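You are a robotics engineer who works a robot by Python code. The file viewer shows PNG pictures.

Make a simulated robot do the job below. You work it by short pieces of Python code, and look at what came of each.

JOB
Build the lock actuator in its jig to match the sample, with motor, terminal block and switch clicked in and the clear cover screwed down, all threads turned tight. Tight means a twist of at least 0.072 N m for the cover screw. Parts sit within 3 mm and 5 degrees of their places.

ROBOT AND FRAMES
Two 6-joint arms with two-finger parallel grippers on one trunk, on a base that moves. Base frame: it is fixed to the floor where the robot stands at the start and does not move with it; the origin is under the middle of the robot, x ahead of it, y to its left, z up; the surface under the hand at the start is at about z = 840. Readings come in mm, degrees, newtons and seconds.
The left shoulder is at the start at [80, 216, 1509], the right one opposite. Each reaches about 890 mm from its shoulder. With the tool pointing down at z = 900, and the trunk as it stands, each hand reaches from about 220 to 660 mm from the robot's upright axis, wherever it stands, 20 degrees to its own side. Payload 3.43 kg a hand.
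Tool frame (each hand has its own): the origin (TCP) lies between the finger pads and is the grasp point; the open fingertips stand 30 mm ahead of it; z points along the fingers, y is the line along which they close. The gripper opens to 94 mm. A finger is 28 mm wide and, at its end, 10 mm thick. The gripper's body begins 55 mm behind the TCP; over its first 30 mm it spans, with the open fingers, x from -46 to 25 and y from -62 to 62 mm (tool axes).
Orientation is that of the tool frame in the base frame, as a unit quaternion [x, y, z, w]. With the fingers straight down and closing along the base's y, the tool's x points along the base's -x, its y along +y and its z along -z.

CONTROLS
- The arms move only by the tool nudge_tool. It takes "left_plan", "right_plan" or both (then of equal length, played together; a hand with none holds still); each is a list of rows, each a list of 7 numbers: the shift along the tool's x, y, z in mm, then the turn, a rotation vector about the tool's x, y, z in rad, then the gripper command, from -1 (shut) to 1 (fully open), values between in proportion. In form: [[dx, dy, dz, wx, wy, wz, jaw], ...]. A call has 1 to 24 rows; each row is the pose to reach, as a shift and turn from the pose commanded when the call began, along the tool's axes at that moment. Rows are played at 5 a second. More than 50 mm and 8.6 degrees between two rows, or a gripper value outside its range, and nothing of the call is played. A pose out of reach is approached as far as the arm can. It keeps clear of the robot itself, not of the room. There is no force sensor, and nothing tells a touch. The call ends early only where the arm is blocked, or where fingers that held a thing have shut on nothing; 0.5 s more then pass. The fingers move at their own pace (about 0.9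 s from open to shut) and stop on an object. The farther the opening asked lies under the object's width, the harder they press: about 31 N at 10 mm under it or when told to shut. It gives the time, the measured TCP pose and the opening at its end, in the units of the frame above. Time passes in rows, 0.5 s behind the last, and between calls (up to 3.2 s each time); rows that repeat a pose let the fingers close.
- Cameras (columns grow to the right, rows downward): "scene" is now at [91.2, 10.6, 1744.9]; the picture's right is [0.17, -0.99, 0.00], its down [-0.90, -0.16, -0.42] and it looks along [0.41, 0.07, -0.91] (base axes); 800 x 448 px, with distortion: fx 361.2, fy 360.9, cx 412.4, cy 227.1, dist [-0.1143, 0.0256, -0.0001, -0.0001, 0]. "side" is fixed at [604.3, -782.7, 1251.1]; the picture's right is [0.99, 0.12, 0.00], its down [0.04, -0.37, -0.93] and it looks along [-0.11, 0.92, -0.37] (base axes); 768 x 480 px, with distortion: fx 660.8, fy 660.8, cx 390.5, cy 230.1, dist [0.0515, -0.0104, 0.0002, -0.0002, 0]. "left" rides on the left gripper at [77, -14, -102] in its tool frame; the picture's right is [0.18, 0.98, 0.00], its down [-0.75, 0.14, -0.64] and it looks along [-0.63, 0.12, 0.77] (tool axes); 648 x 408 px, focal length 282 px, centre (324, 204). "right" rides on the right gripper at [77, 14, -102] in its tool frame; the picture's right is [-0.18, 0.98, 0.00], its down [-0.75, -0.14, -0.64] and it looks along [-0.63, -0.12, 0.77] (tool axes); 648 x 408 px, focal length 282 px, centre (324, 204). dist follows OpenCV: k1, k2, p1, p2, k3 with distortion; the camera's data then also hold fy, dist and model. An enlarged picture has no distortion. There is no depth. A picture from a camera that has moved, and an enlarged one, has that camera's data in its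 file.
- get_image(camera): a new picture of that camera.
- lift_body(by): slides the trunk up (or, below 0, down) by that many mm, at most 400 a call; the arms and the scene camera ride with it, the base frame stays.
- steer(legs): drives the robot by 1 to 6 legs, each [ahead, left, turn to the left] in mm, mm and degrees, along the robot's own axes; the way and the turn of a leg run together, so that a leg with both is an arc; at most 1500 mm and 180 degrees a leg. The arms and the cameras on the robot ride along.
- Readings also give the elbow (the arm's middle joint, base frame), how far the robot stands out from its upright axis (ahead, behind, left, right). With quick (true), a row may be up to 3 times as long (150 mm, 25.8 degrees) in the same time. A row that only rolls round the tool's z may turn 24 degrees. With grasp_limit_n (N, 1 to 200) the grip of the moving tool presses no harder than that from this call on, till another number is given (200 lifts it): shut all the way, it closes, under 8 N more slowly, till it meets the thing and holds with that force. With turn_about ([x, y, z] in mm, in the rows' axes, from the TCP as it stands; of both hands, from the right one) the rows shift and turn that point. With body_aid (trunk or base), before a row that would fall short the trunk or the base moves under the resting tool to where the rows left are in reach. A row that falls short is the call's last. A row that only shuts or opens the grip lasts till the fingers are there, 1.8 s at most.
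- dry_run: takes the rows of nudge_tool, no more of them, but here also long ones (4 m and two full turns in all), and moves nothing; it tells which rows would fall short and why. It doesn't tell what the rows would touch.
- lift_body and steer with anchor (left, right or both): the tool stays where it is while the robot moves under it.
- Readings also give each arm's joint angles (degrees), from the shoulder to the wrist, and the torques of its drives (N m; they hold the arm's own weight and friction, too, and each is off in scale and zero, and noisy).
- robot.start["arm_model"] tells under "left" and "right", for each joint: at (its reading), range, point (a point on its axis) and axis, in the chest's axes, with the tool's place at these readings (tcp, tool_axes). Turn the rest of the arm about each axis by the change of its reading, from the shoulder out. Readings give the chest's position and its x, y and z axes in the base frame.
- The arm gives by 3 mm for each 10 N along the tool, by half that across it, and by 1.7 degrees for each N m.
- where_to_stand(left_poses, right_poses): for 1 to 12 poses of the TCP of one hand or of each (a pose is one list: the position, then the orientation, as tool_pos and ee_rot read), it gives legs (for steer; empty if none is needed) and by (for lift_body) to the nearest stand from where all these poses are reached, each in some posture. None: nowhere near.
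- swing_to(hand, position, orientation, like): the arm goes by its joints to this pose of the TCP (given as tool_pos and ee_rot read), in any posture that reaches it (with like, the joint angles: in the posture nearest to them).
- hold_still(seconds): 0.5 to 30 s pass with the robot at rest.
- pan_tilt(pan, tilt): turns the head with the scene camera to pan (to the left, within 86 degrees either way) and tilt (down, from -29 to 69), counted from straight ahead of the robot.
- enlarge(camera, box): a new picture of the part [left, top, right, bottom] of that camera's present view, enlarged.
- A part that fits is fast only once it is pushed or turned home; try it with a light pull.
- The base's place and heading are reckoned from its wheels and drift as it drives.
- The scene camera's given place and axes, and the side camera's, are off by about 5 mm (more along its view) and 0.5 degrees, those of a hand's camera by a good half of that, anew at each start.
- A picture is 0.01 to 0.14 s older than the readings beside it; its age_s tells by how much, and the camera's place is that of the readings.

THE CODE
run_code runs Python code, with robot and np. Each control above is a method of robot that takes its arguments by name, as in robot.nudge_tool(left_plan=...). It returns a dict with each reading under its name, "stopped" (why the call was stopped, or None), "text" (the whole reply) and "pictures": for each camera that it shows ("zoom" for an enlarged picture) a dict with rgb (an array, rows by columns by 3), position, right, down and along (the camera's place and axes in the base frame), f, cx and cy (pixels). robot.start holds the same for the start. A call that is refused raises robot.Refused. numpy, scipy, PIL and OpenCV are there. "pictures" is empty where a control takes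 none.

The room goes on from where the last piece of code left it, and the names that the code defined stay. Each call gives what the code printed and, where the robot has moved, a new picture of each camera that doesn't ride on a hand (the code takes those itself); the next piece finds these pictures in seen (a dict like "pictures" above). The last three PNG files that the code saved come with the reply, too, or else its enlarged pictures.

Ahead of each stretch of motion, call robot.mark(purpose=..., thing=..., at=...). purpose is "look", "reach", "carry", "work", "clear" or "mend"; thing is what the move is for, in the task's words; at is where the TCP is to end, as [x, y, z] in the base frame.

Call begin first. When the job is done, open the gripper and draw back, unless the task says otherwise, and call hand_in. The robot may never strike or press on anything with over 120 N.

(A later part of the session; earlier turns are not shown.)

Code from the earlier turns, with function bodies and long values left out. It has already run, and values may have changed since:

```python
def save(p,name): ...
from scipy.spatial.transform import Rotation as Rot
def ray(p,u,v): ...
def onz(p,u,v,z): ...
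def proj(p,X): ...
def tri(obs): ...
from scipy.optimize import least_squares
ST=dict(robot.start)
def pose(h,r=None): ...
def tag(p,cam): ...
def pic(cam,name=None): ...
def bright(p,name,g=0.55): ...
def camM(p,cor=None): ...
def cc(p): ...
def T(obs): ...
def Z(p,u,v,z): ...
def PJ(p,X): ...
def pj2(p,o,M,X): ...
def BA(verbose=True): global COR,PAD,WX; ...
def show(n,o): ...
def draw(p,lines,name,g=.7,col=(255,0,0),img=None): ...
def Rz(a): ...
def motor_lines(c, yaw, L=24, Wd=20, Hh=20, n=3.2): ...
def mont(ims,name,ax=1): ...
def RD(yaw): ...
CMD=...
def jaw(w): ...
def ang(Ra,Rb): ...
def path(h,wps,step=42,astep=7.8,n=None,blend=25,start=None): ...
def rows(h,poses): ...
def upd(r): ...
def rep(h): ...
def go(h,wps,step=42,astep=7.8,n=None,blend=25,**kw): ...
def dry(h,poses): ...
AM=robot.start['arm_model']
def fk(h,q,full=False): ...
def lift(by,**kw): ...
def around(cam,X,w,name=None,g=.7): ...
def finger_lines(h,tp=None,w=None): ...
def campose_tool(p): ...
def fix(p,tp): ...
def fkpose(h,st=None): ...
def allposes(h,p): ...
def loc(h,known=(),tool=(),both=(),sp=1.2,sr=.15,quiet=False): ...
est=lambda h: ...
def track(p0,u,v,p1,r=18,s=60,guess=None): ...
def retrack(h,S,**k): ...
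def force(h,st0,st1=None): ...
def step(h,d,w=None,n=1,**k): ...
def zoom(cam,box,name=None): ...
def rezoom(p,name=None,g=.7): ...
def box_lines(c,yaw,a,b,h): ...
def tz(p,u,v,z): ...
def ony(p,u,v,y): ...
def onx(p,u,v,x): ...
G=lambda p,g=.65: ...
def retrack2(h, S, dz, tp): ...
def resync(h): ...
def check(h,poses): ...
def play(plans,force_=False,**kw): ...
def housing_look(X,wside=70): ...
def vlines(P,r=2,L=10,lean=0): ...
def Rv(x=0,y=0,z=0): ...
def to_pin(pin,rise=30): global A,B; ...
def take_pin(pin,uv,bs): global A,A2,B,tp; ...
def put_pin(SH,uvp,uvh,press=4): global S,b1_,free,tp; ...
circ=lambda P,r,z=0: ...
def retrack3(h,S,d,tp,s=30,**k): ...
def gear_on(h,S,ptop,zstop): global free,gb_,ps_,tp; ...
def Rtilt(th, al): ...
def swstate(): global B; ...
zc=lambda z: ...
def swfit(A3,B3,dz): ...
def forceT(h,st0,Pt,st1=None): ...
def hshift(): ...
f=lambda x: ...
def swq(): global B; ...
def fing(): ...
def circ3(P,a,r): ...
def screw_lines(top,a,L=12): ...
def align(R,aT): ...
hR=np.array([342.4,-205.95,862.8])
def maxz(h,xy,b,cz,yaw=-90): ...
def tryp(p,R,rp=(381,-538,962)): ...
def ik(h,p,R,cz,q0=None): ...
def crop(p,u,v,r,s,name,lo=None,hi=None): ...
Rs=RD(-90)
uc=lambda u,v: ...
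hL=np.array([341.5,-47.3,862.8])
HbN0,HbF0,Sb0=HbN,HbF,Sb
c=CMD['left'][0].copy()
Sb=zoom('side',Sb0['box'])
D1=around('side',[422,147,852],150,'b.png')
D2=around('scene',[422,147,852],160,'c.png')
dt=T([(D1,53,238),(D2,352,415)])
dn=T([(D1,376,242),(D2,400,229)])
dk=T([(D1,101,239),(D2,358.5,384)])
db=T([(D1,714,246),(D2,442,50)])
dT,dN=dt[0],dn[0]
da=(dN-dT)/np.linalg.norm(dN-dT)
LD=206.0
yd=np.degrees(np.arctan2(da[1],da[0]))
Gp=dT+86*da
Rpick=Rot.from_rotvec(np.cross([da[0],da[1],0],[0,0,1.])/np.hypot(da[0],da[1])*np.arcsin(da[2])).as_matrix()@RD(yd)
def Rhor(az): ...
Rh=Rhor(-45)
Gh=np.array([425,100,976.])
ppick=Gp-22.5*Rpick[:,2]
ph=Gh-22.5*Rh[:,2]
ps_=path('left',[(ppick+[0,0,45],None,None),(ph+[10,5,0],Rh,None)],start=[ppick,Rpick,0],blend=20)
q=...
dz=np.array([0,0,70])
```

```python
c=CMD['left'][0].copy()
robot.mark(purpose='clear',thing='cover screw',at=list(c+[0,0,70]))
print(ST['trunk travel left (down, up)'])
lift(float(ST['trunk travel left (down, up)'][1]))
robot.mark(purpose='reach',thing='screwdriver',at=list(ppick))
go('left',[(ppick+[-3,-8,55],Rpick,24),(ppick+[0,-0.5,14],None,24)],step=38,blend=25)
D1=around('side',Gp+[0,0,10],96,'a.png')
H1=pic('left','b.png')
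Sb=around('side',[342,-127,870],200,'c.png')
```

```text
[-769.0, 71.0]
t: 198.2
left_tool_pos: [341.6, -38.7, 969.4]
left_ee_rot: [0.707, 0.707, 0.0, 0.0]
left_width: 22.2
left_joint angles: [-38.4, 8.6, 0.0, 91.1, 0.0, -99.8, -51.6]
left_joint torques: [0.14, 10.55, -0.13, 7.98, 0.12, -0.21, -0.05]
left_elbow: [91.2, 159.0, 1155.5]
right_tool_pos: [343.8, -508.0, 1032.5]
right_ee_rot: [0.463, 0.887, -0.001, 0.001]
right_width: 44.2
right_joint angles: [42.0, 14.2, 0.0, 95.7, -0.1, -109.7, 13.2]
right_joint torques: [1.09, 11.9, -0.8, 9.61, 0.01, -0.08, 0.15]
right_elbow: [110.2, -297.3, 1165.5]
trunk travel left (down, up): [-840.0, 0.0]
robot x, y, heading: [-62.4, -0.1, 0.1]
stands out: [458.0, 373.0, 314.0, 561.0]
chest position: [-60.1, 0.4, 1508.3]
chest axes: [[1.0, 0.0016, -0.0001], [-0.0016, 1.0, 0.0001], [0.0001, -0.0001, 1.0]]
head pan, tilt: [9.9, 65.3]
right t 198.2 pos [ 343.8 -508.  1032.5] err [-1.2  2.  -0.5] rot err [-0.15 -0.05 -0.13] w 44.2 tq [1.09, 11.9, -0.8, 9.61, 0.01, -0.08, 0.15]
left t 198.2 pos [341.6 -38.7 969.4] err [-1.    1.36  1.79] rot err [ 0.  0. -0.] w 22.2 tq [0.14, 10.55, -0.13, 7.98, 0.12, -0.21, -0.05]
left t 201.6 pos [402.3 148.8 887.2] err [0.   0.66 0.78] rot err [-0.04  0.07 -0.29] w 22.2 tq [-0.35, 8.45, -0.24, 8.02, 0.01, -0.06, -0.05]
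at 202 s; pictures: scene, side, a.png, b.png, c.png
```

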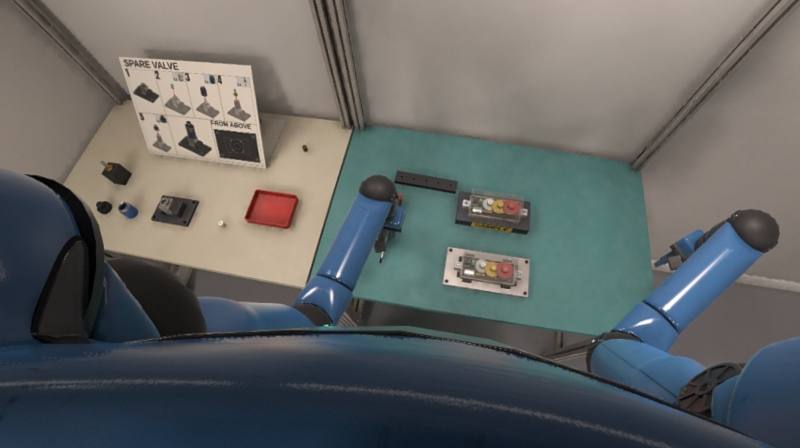

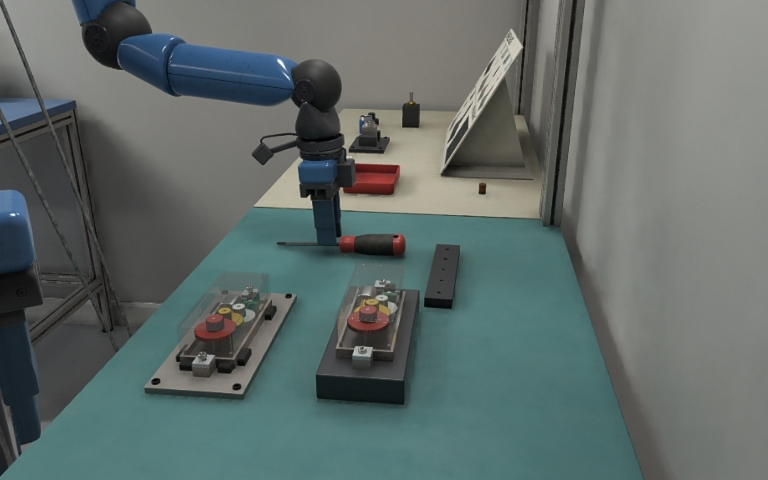

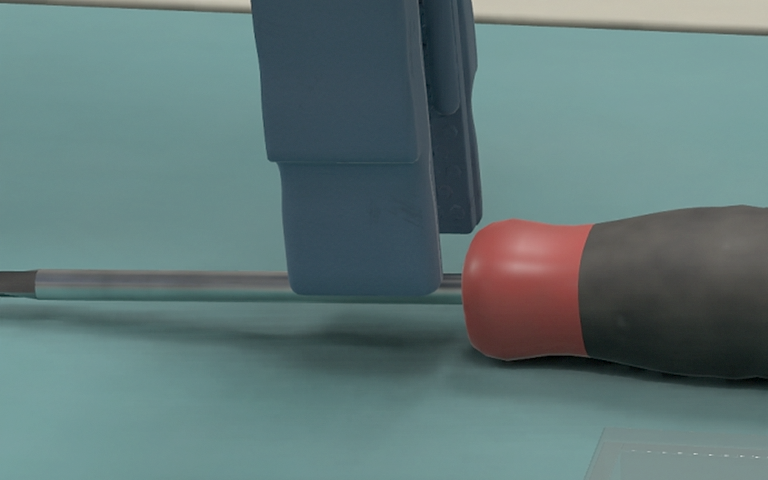

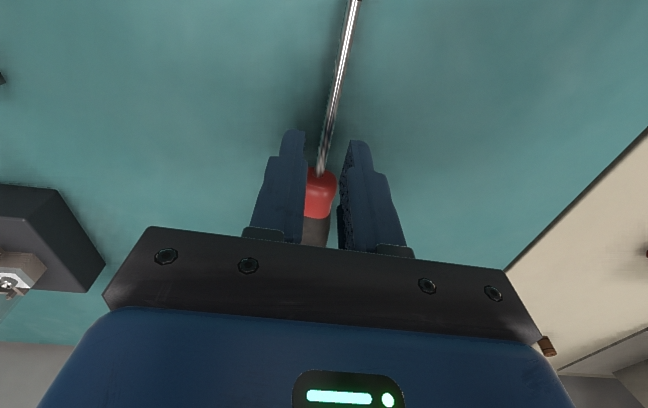

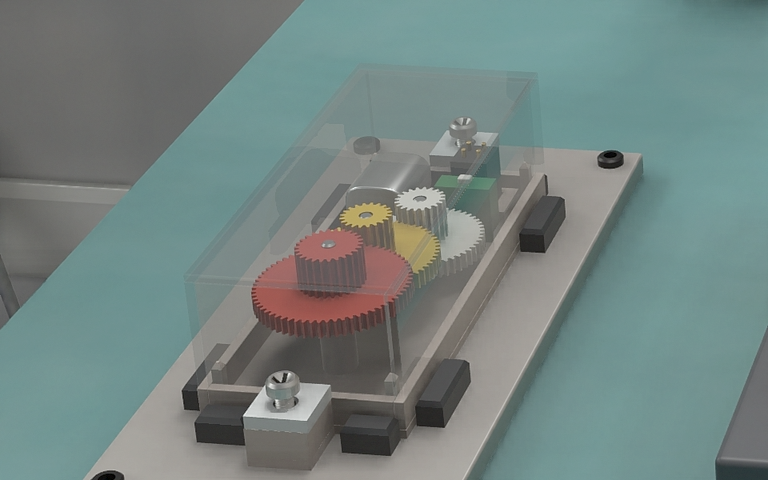

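```python
Hz=zoom('left',[250,100,412,202]); Hy=zoom('left',[280,0,442,102])
tp=pose('left')
def drv_lines(tip,a): return [[tip,tip+LD*a],circ3(tip+15.5*a,a,3.0),circ3(tip+102*a,a,3.0),circ3(tip+111*a,a,13.7),circ3(tip+160*a,a,16.6),circ3(tip+188*a,a,16.6)]
_=draw(fix(Hz,tp),drv_lines(dT,da),'a.png'); _=draw(fix(Hy,tp),drv_lines(dT,da),'b.png'); _=draw(D1,drv_lines(dT,da)+finger_lines('left',tp),'c.png')
print(tp[1].T@(dN-tp[0]),tp[1].T@(dT-tp[0]))
```

```text
[-15.31  -0.05  37.24] [86.82 -0.57 37.36]
at 202 s; pictures: a.png, b.png, c.png
```

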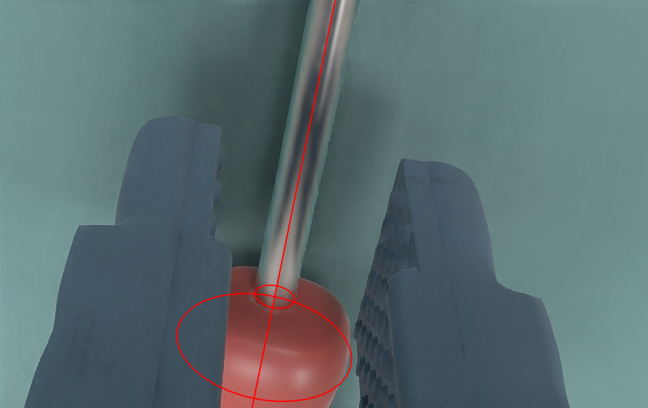

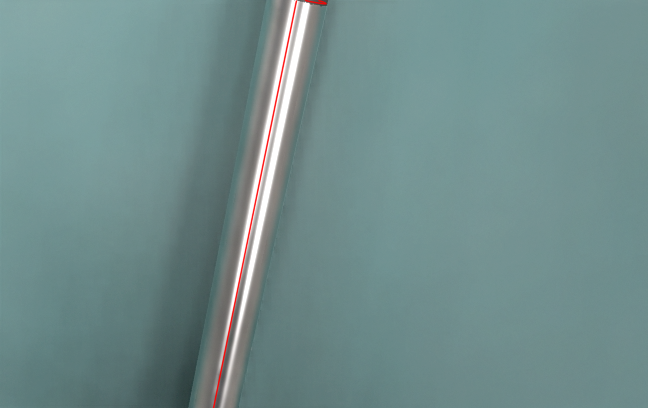

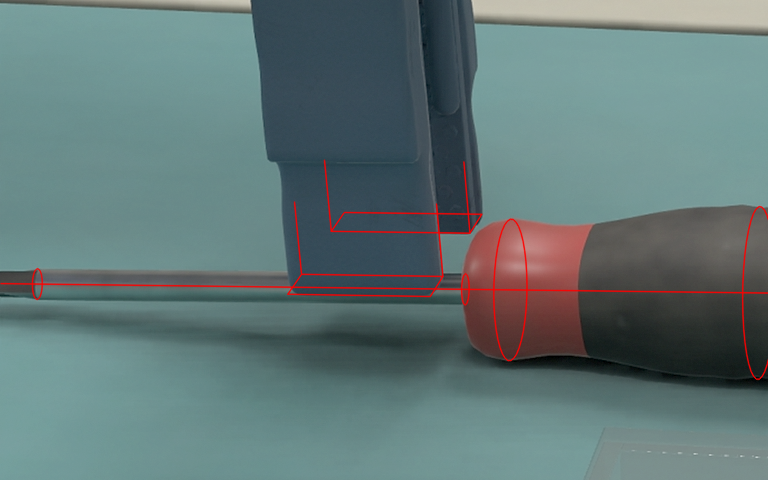

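```python
c=CMD['left'][0].copy(); R=CMD['left'][1]
p1=c+R@[2.2,0,13.9]
play({'left':[[c+R@[2.2,0,7],R,22],[p1,R,22],[p1,R,0]]},grasp_limit_n=200)
pick_cmd=[p1.copy(),R.copy()]
D1=around('side',[422,147,852],150,'a.png')
Hz=zoom('left',[250,100,412,202]); Hy=zoom('left',[280,0,442,102])
tp=pose('left'); _=draw(fix(Hz,tp),drv_lines(dT,da),'b.png'); _=draw(D1,drv_lines(dT,da),'a.png')
```

```text
left t 203.1 pos [400.2 148.4 871.9] err [-0.73  0.21 -0.51] rot err [0.07 0.07 0.17] w 4.9 tq [0.07, 9.21, -0.12, 7.86, 0.12, -0.04, -0.04]
at 203 s; pictures: scene, side, b.png, a.png
```

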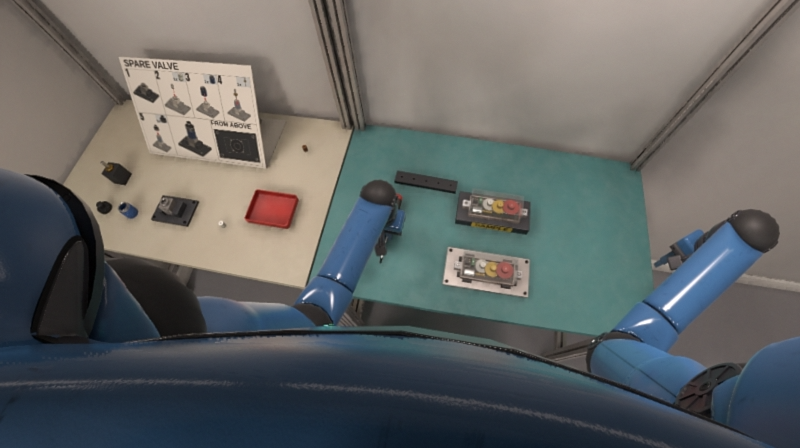

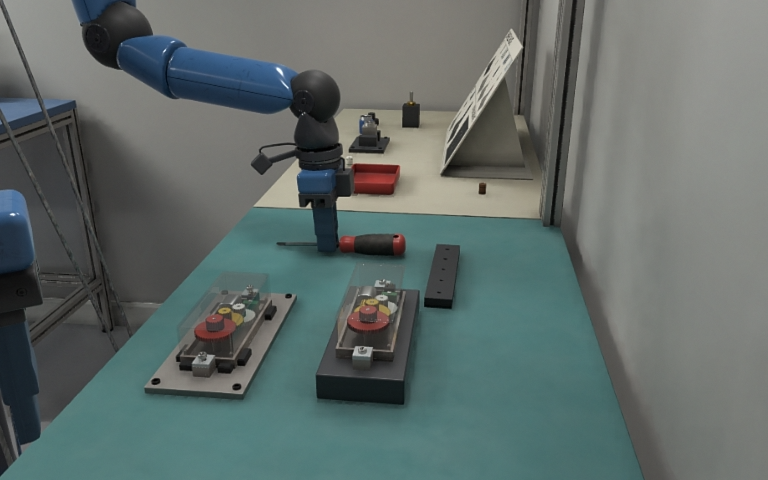

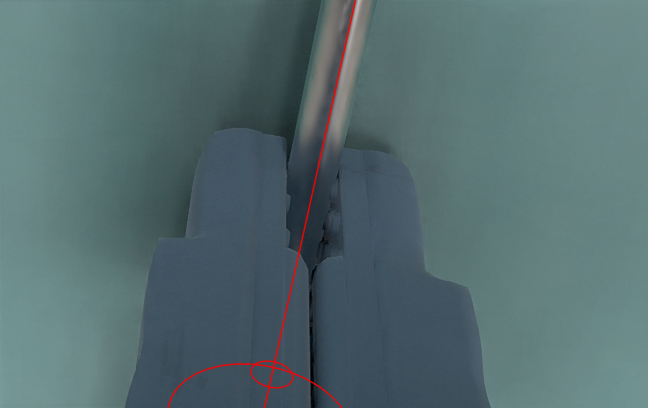

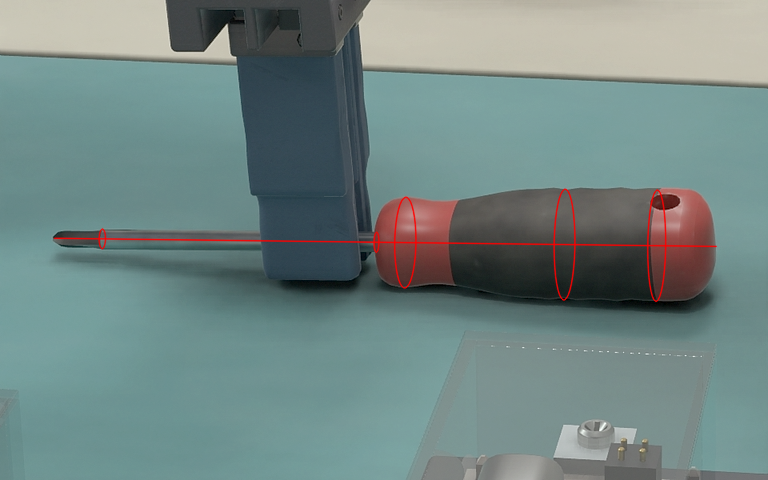

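```python
Gh=np.array([425,100,984.]); ph=Gh-22.5*Rh[:,2]
robot.mark(purpose='carry',thing='screwdriver',at=list(ph))
st_e=dict(ST)
dTl=tp[1].T@(dT-tp[0]); dal=tp[1].T@da; print(dTl,dal)
step('left',[0,0,40],n=3)
print(force('left',st_e))
tp=pose('left')
D1=around('side',[422,147,892],150)
_=draw(D1,drv_lines(tp[0]+tp[1]@dTl,tp[1]@dal),'a.png')
```

```text
[83.86  0.54 22.21] [-1. -0. -0.]
left t 204.1 pos [399.9 149.8 913.6] err [-1.03  1.61  1.19] rot err [0.07 0.18 0.17] w 4.9 tq [-0.38, 9.3, 0.0, 8.01, 0.1, -0.01, 0.06]
[ 0.08 -0.15  0.28]
at 204 s; pictures: scene, side, a.png
```

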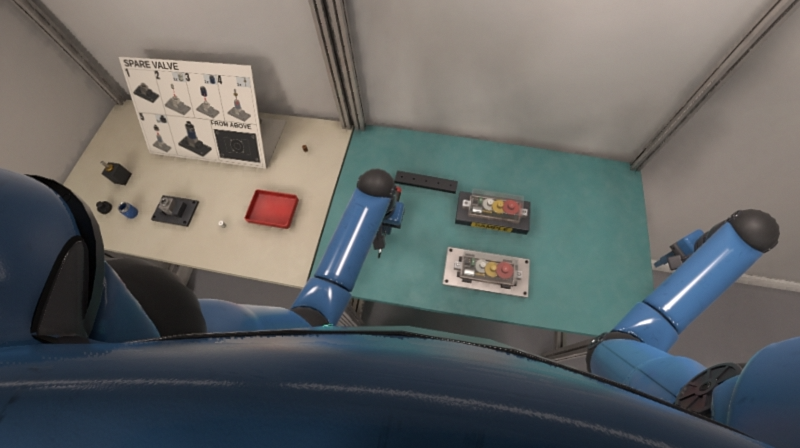

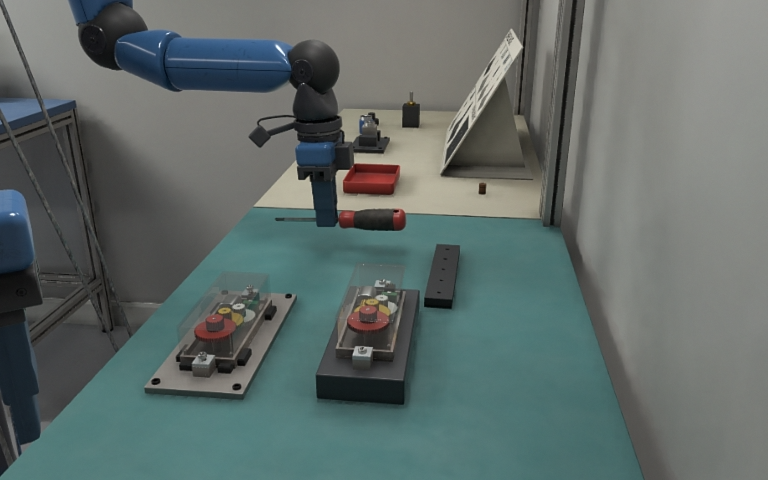

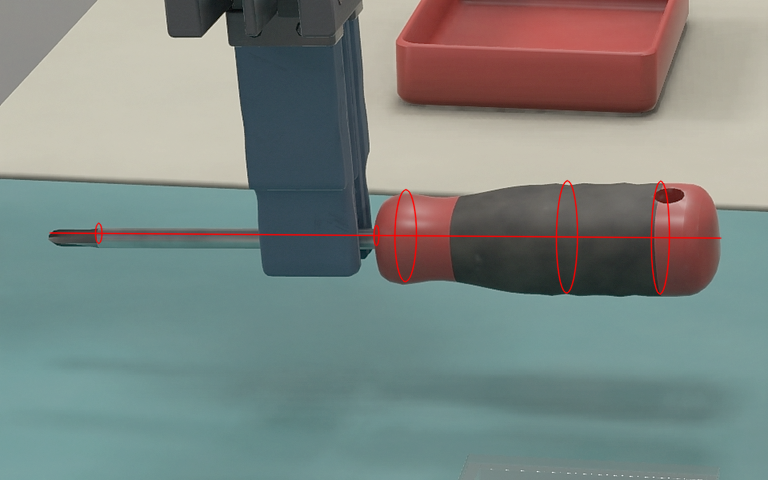

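```python
pl_=path('left',[(ph,Rh,None)],n=16)
pr_=path('right',[((366,-55,1040),RD(40),60)],n=16)
t_=robot.dry_run(left_plan=rows('left',pl_),right_plan=rows('right',pr_))['text']; print(t_)
print(min((p+R@dTl)[2] for p,R,w in pl_))
if 'every row' in t_:
    play({'left':pl_,'right':pr_})
    tp=pose('left'); tipW=tp[0]+tp[1]@dTl; aW=tp[1]@dal
    D1=around('side',tipW+103*aW,260); D2=around('scene',tipW+103*aW,160)
    _=draw(D1,drv_lines(tipW,aW),'a.png'); _=draw(D2,drv_lines(tipW,aW),'b.png')
```

```text
every row is in reach
872.5482577002256
left t 207.7 pos [409.  117.3 985.1] err [-0.09  1.39  1.1 ] rot err [-0.03 -0.07 -0.05] w 4.9 tq [-0.1, 5.21, -0.32, 7.98, 1.21, -0.6, 0.0]
right t 207.7 pos [ 364.4  -50.8 1039. ] err [-1.6  4.2 -1. ] rot err [-0.47 -0.05 -0.01] w 59.7 tq [0.8, 8.93, -0.51, 9.34, 0.05, 0.01, 0.16]
at 208 s; pictures: scene, side, a.png, b.png
```

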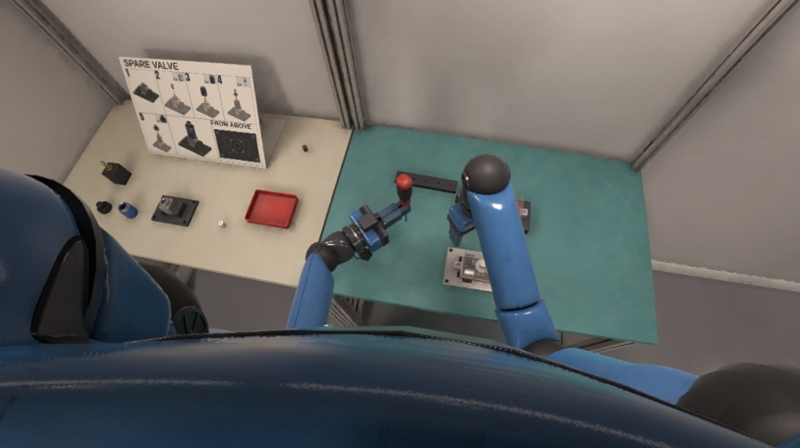

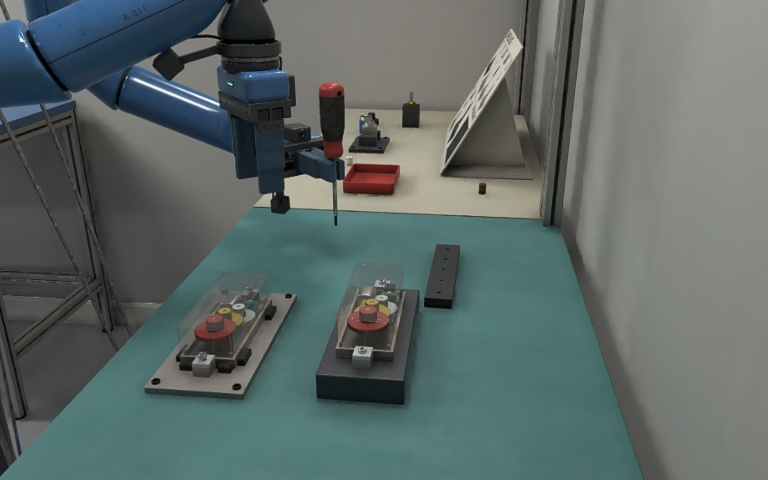

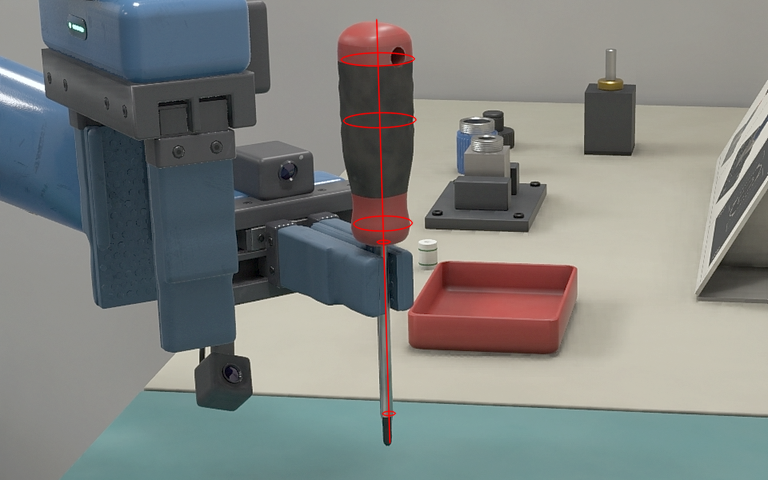

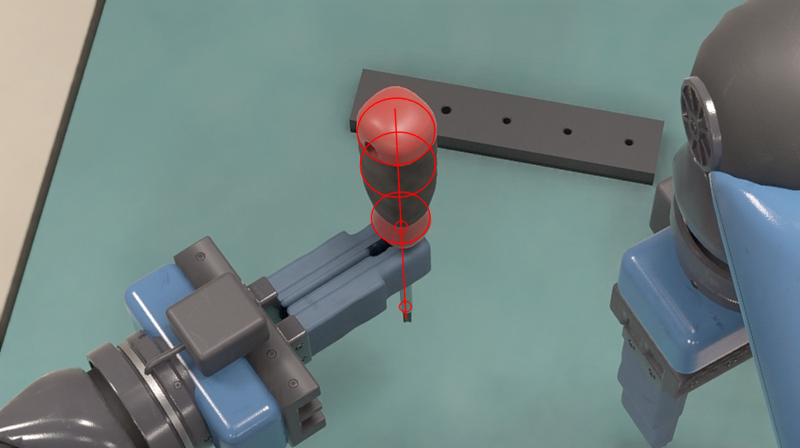

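```python
E1=around('side',tipW+12*aW,64); E2=around('side',tipW+155*aW,140); E3=around('scene',tipW+110*aW,100)
L_=drv_lines(tipW,aW)
bright(E1,'a.png',.6); bright(E2,'b.png',.6); bright(E3,'c.png',.6)
print(tipW,aW,PJ(E1,tipW),PJ(E2,np.array([tipW+111*aW,tipW+188*aW])),PJ(E3,np.array([tipW,tipW+111*aW,tipW+188*aW])))
```

```text
[425.18 101.91 901.27] [-0. -0.  1.] [386.1  332.93] [[389.2  411.18]
 [379.7  106.26]] [[408.35 386.63]
 [399.76 222.92]
 [392.46  83.95]]
at 208 s; pictures: a.png, b.png, c.png
```

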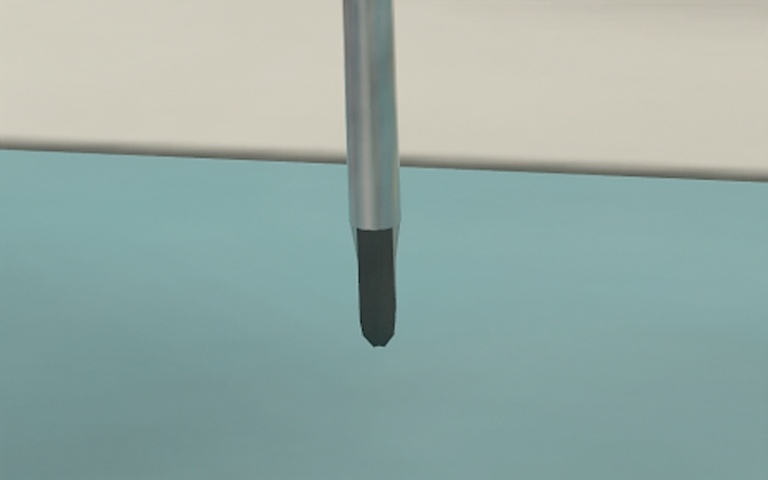

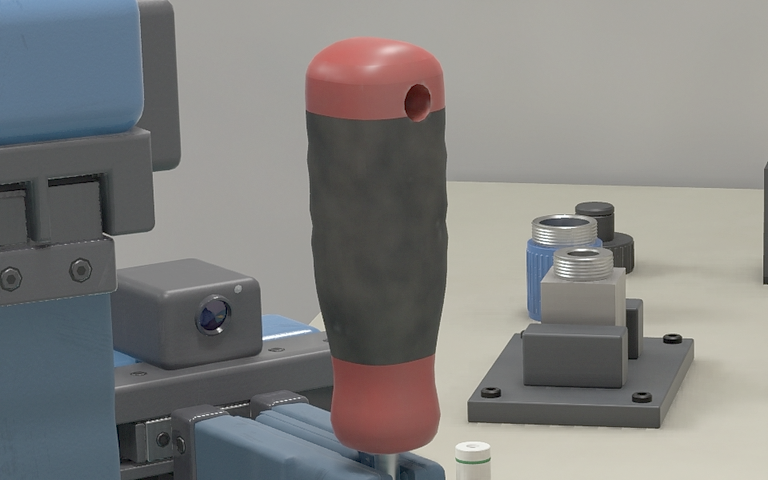

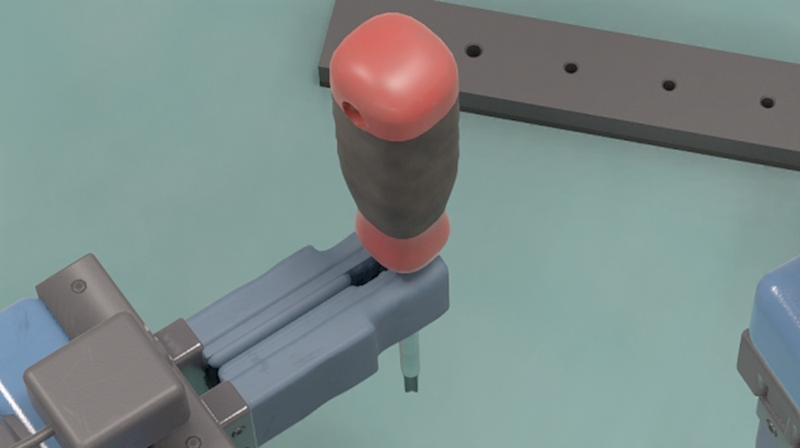

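```python
def fitaxis(obs,tip0,a0,tipobs=()):
    # obs: (pic,u,v) points on the projected axis; tipobs: (pic,u,v) of tip
    def f(x):
        t=tip0+x[:3]; a=a0+[x[3],x[4],0]; a=a/np.linalg.norm(a); r=[]
        for p,u,v in obs:
            A,B=PJ(p,np.array([t,t+200*a])); n=np.array([B[1]-A[1],A[0]-B[0]]); n/=np.linalg.norm(n); o,M=camM(p)
            r.append(n@(np.array([u,v])-A)/p['f']*np.linalg.norm(t+100*a-o))
        for p,u,v in tipobs:
            o,M=camM(p); r+=list((PJ(p,t)-[u,v])/p['f']*np.linalg.norm(t-o))
        return np.array(r)
    s=least_squares(f,np.zeros(5),x_scale=[1,1,1,.01,.01]); x=s.x; a=a0+[x[3],x[4],0]
    print('res',s.fun); return tip0+x[:3],a/np.linalg.norm(a)
tipH,aH=fitaxis([(E1,368.3,5),(E1,375,220),(E2,376,100),(E2,379.5,230),(E2,385.5,418),(E3,411.5,388),(E3,409.5,355),(E3,403,232),(E3,395,85)],tipW,aW,[(E1,378.5,346)])
print(tipH,aH*1000, tipH+160*aH)
# hole direction
for p,u,v in [(E2,417,102),(E3,350,111)]:
    best=min((np.linalg.norm(PJ(p,tipH+s*aH+15.3*np.array([np.cos(np.radians(t)),np.sin(np.radians(t)),0]))-[u,v]),t,s) for t in np.arange(-180,180,.5) for s in np.arange(186,196,.5))
    print(best)
```

```text
res [-0.04 -0.03 -0.08  0.07  0.05 -0.03  0.04 -0.01  0.    0.02 -0.  ]
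[424.46 100.75 899.98] [ -4.5    1.   999.99] [ 423.74  100.91 1059.98]
(np.float64(0.32203270006032003), np.float64(-37.5), np.float64(192.5))
(np.float64(0.17890206846975193), np.float64(140.0), np.float64(193.5))
at 208 s; pictures: none, as the robot has not moved
```

```python
def Rax(yaw,a):
    v=np.cross([0,0,1.],a); return Rot.from_rotvec(v).as_matrix()@RD(yaw)
Rg=Rax(50.5,aH); pg=tipH+159*aH
robot.mark(purpose='reach',thing='screwdriver',at=list(pg))
off=np.array([-1.2,3.0,-0.3])
pr_=path('right',[(pg-off+60*Rg[:,0],Rg,60),(pg-off,None,48)],step=30,blend=18)
t_=robot.dry_run(right_plan=rows('right',pr_))['text']; print(t_)
if 'every row' in t_:
    play({'right':pr_})
    tp=pose('right'); print(tp[1].T@(tipH-tp[0]),tp[1].T@(pg-tp[0]))
    E2=around('side',tipH+150*aH,140,'a.png'); Hr=pic('right','b.png')
    Hz=around('right',tipH+80*aH,200); _=draw(fix(Hz,tp),drv_lines(tipH,aH),'c.png')
```

```text
every row is in reach
right t 209.6 pos [ 425.6  101.5 1058.4] err [ 0.65  3.59 -0.88] rot err [-0.25  0.11  0.07] w 48.3 tq [1.37, 14.87, -0.92, 9.62, 0.17, 0.06, 0.06]
[  0.89   1.26 158.42] [ 1.63  1.05 -0.58]
at 210 s; pictures: scene, side, a.png, b.png, c.png
```

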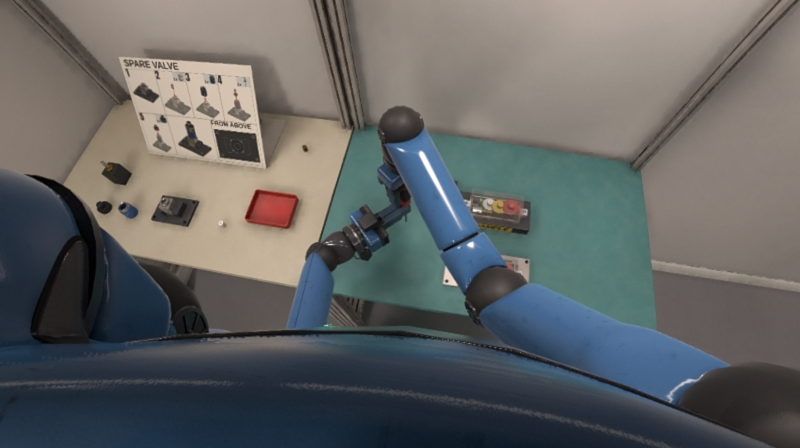

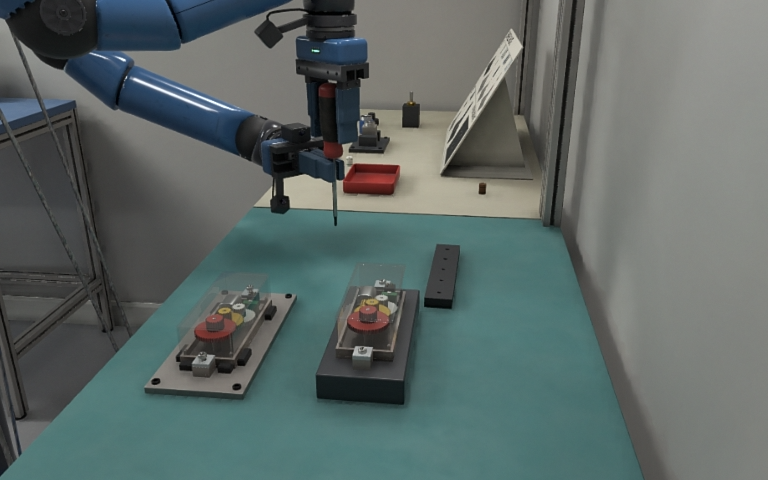

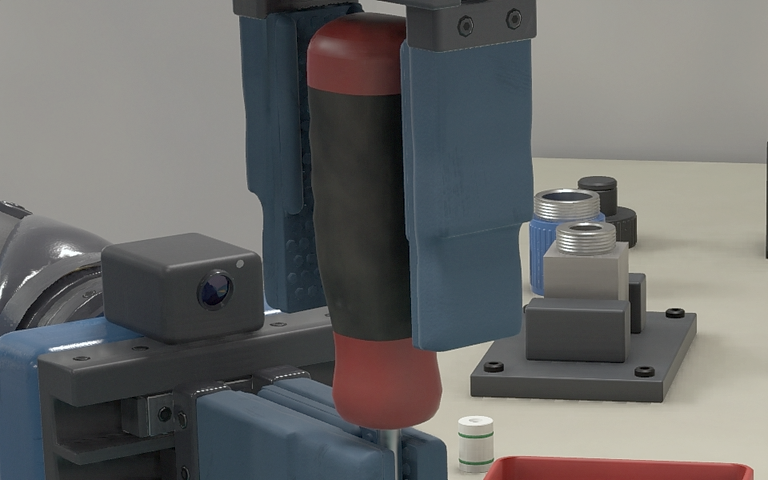

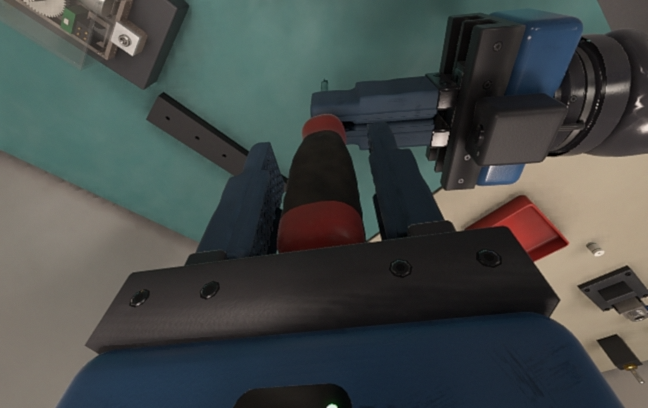

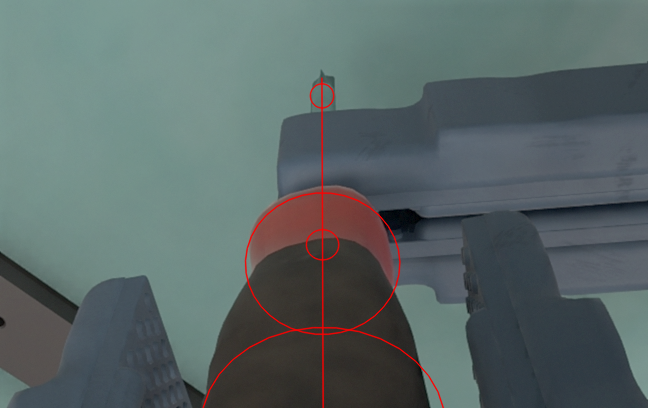

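```python
E4=around('side',pg+[0,0,-25],80); _=draw(E4,finger_lines('right',tp)+[[tipH,tipH+206*aH]],'a.png',g=.6)
Ht=around('right',tipH+20*aH,108); bright(Ht,'b.png',.8)
Hh=zoom('right',[240,150,402,252]); bright(Hh,'c.png',.6)
print(PJ(fix(Ht,tp),tipH), PJ(fix(Hh,tp),np.array([tipH+s*aH for s in (160,188)])))
w=ST['right_width']; hw=w/2+.93
print([PJ(E4,tp[0]+tp[1]@[13.84,s*hw,30]) for s in (-1,1)])
```

```text
[321.11 147.75] [[337.68 161.05]
 [338.36 345.28]]
[array([435.65, 324.65]), array([214.78, 263.11])]
at 210 s; pictures: a.png, b.png, c.png
```

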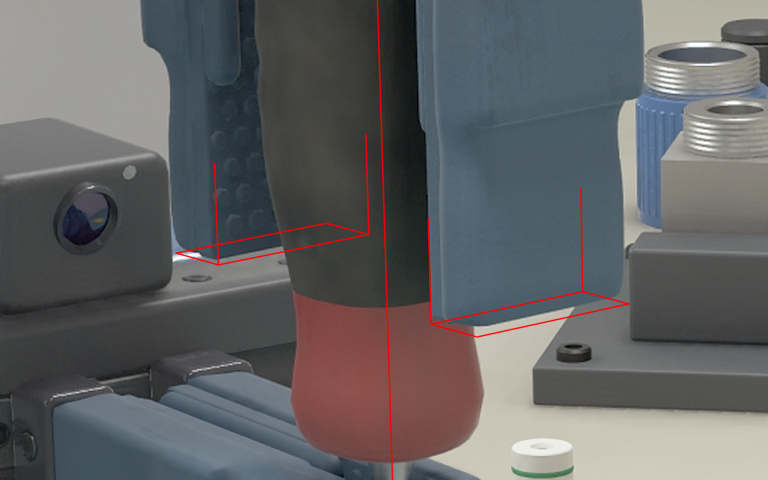

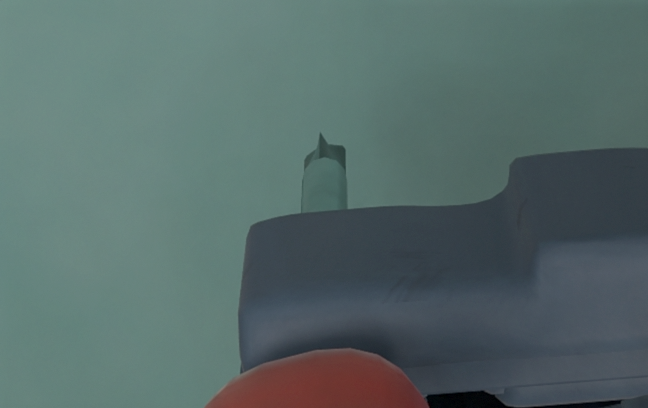

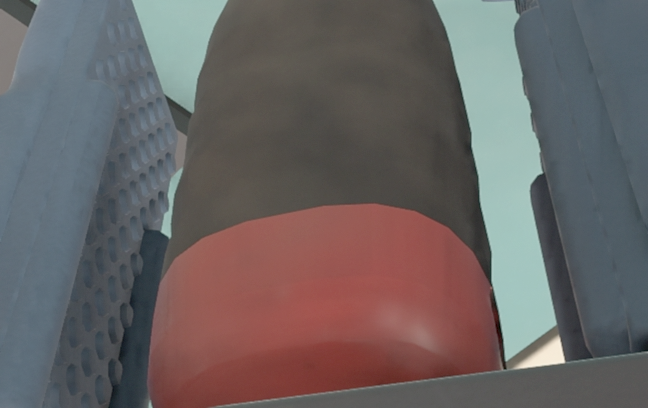

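```python
c,R,_=CMD['right']; p1=c+R@[1.3,1.3,0]; R1=R@Rot.from_rotvec([0,np.radians(-.22),0]).as_matrix()
stl=dict(ST)
play({'right':[[p1,R1,44],[p1,R1,0]]},grasp_limit_n=200)
tp=pose('right'); print(tp[1].T@(tipH-tp[0]),tp[1].T@(pg-tp[0]), force('left',stl))
E4=around('side',pg+[0,0,-25],80); _=draw(E4,finger_lines('right',tp)+[[tipH,tipH+206*aH]],'a.png',g=.6)
Ht=zoom('right',Ht['box']); _=draw(fix(Ht,tp),[[tp[0]+tp[1]@[0,0,159],tp[0]],circ3(tp[0]+tp[1]@[0,0,159-15.5],tp[1][:,2],3.2)],'b.png',g=.8)
E1b=zoom('side',E1['box']); bright(E1b,'c.png',.6)
```

```text
right t 210.7 pos [ 424.5  102.  1058.9] err [ 1.38  4.27 -0.37] rot err [-0.37  0.15  0.07] w 29.9 tq [0.48, 15.03, -0.93, 8.68, 0.29, -0.02, 0.16]
[  0.87   0.23 158.92] [ 1.32 -0.11 -0.08] [ 0.66 -0.83  0.86]
at 211 s; pictures: scene, side, a.png, b.png, c.png
```

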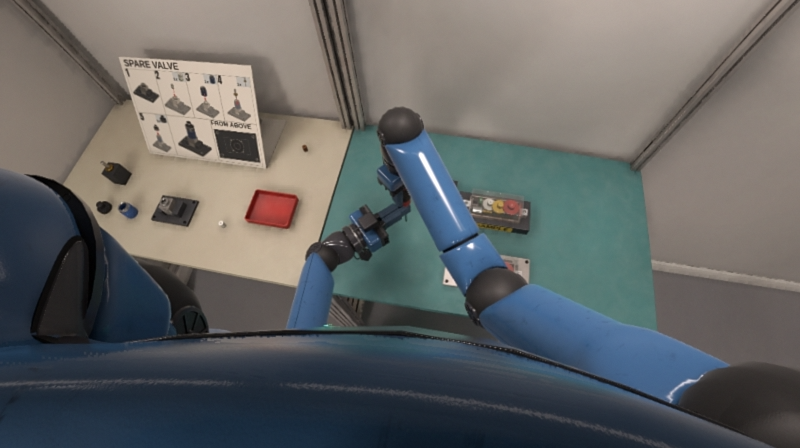

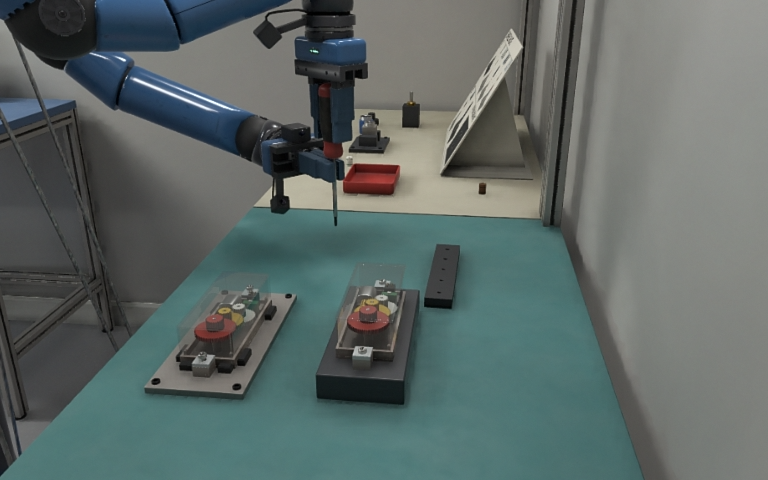

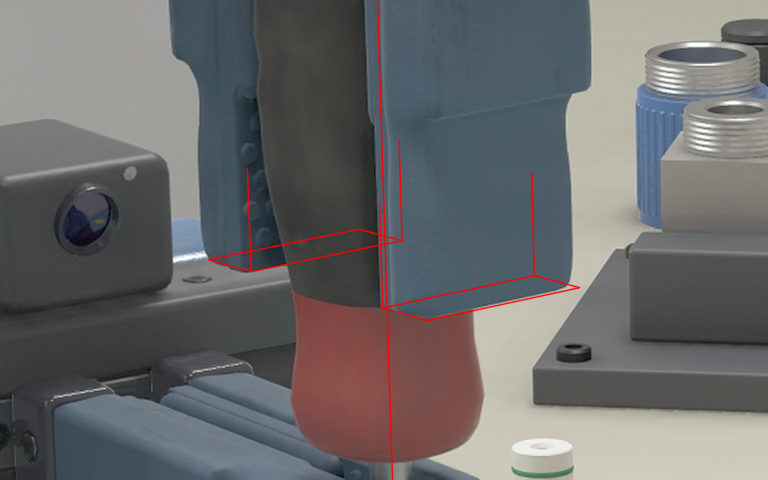

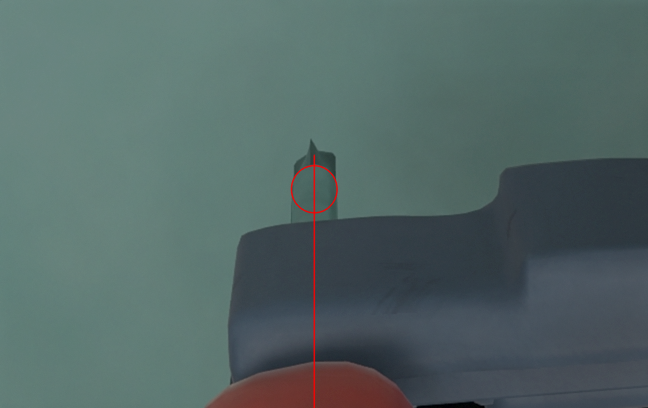

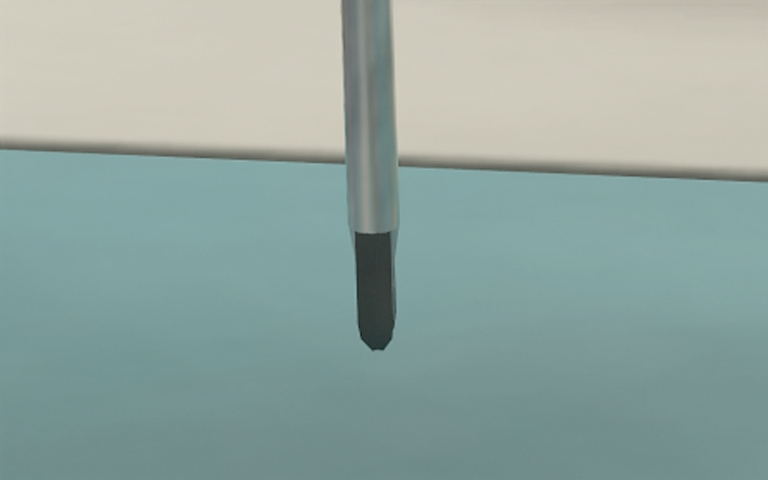

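```python
ho_L=[CMD['left'][0].copy(),CMD['left'][1].copy()]; ho_R=[CMD['right'][0].copy(),CMD['right'][1].copy()]
c,R,_=CMD['left']
robot.mark(purpose='clear',thing='screwdriver',at=list(c-60*R[:,2]))
play({'left':[[c,R,30]]+path('left',[(c-60*R[:,2],None,30)],n=3,start=[c,R,30])})
tp=pose('right')
Ht=zoom('right',Ht['box']); _=draw(fix(Ht,tp),[[tp[0]+tp[1]@[0,0,159],tp[0]],circ3(tp[0]+tp[1]@[0,0,159-15.5],tp[1][:,2],3.2)],'a.png',g=.8)
E1b=zoom('side',E1['box']); bright(E1b,'b.png',.6)
Sa=around('side',hR+[0,0,5],48,'c.png'); print(ST['right_width'])
```

```text
left t 212.4 pos [365.9 158.7 984.7] err [-0.76  0.36  0.7 ] rot err [ 0.   -0.   -0.08] w 30.2 tq [-0.27, 3.81, -0.29, 6.66, 1.4, -0.51, -0.06]
29.9
at 212 s; pictures: scene, side, a.png, b.png, c.png
```

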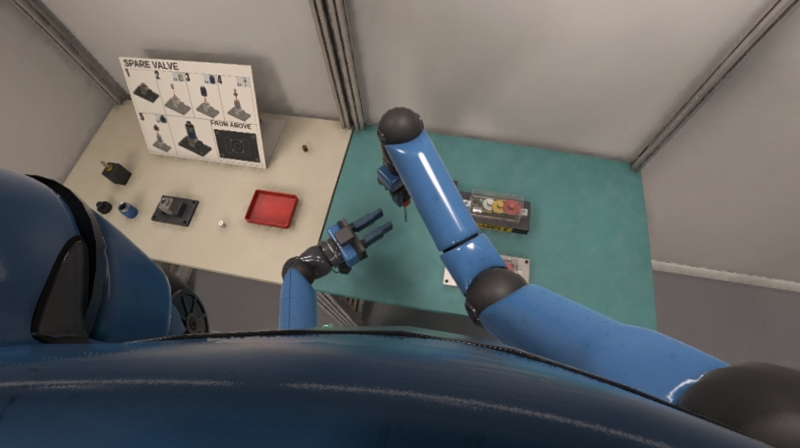

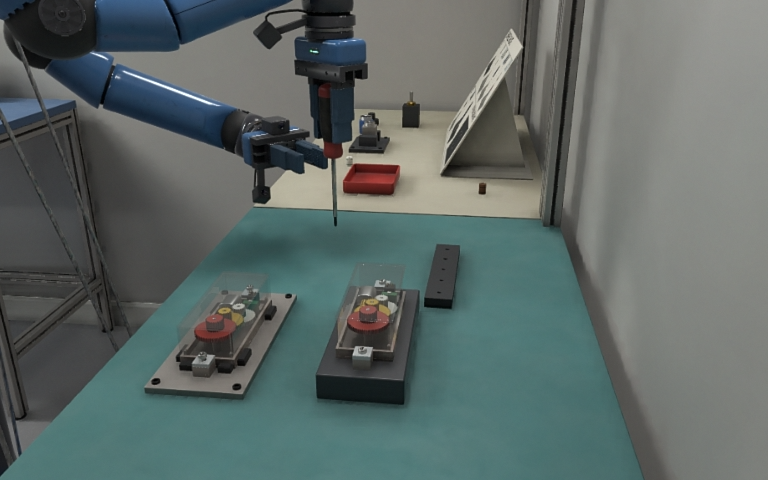

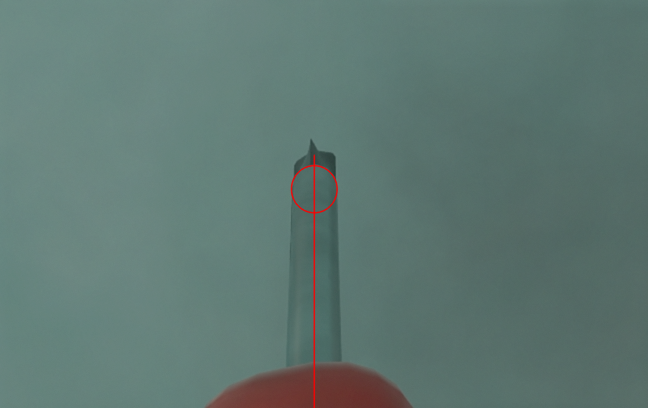

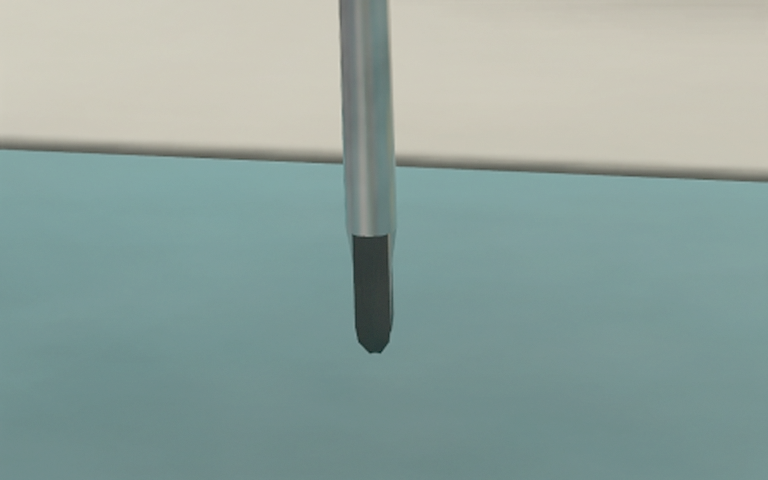

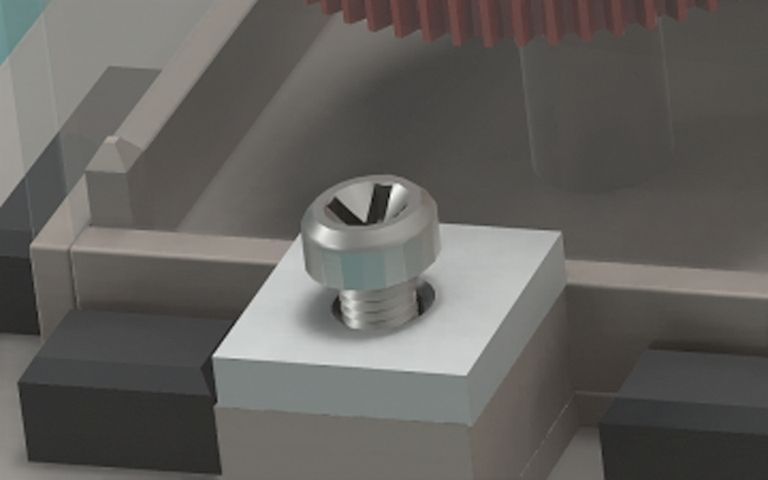

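```python
print(Z(Sa,368.5,201,871.3),Z(Sa,368.5,201,871.0), Z(Sa,384,303,862.8))
dtT=np.array([0.4,0,159.2])
sR=np.array([342.0,-206.0,871.3])
robot.mark(purpose='carry',thing='screwdriver',at=list(sR+[0,0,164]))
pr_=path('right',[((418,-110,1054),RD(75),None),((400,-221,1043),RD(88),None),(sR+[1.0,-3.0,165.0],RD(90),None)],step=34,blend=25)
t_=robot.dry_run(right_plan=rows('right',pr_))['text']; print(t_)
for p in pr_: print(p[0])
if 'every row' in t_:
    play({'right':pr_})
    Sa=around('side',hR+[0,0,10],48,'a.png')
    Ht=zoom('right',Ht['box']); bright(Ht,'b.png',.8); Hr=pic('right','c.png')
```

```text
[ 341.97 -206.59  871.3 ] [ 341.76 -206.13  871.  ] [ 342.01 -206.1   862.8 ]
every row is in reach
[ 422.69   80.35 1058.83]
[ 421.91   48.75 1058.03]
[ 421.13   17.14 1057.23]
[ 420.35  -14.46 1056.42]
[ 419.58  -46.06 1055.62]
[ 418.8   -77.67 1054.82]
[ 417.22 -109.17 1053.59]
[ 413.08 -140.35 1050.99]
[ 408.04 -171.42 1047.91]
[ 402.69 -202.04 1044.83]
[ 386.36 -216.61 1041.51]
[ 356.83 -211.91 1037.93]
[ 343.  -209.  1036.3]
right t 215.5 pos [ 341.8 -206.6 1036.6] err [-1.2  2.4  0.3] rot err [-0.16 -0.16  0.  ] w 29.9 tq [0.92, 7.18, -0.87, 9.61, 0.11, -0.06, 0.17]
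at 216 s; pictures: scene, side, a.png, b.png, c.png
```

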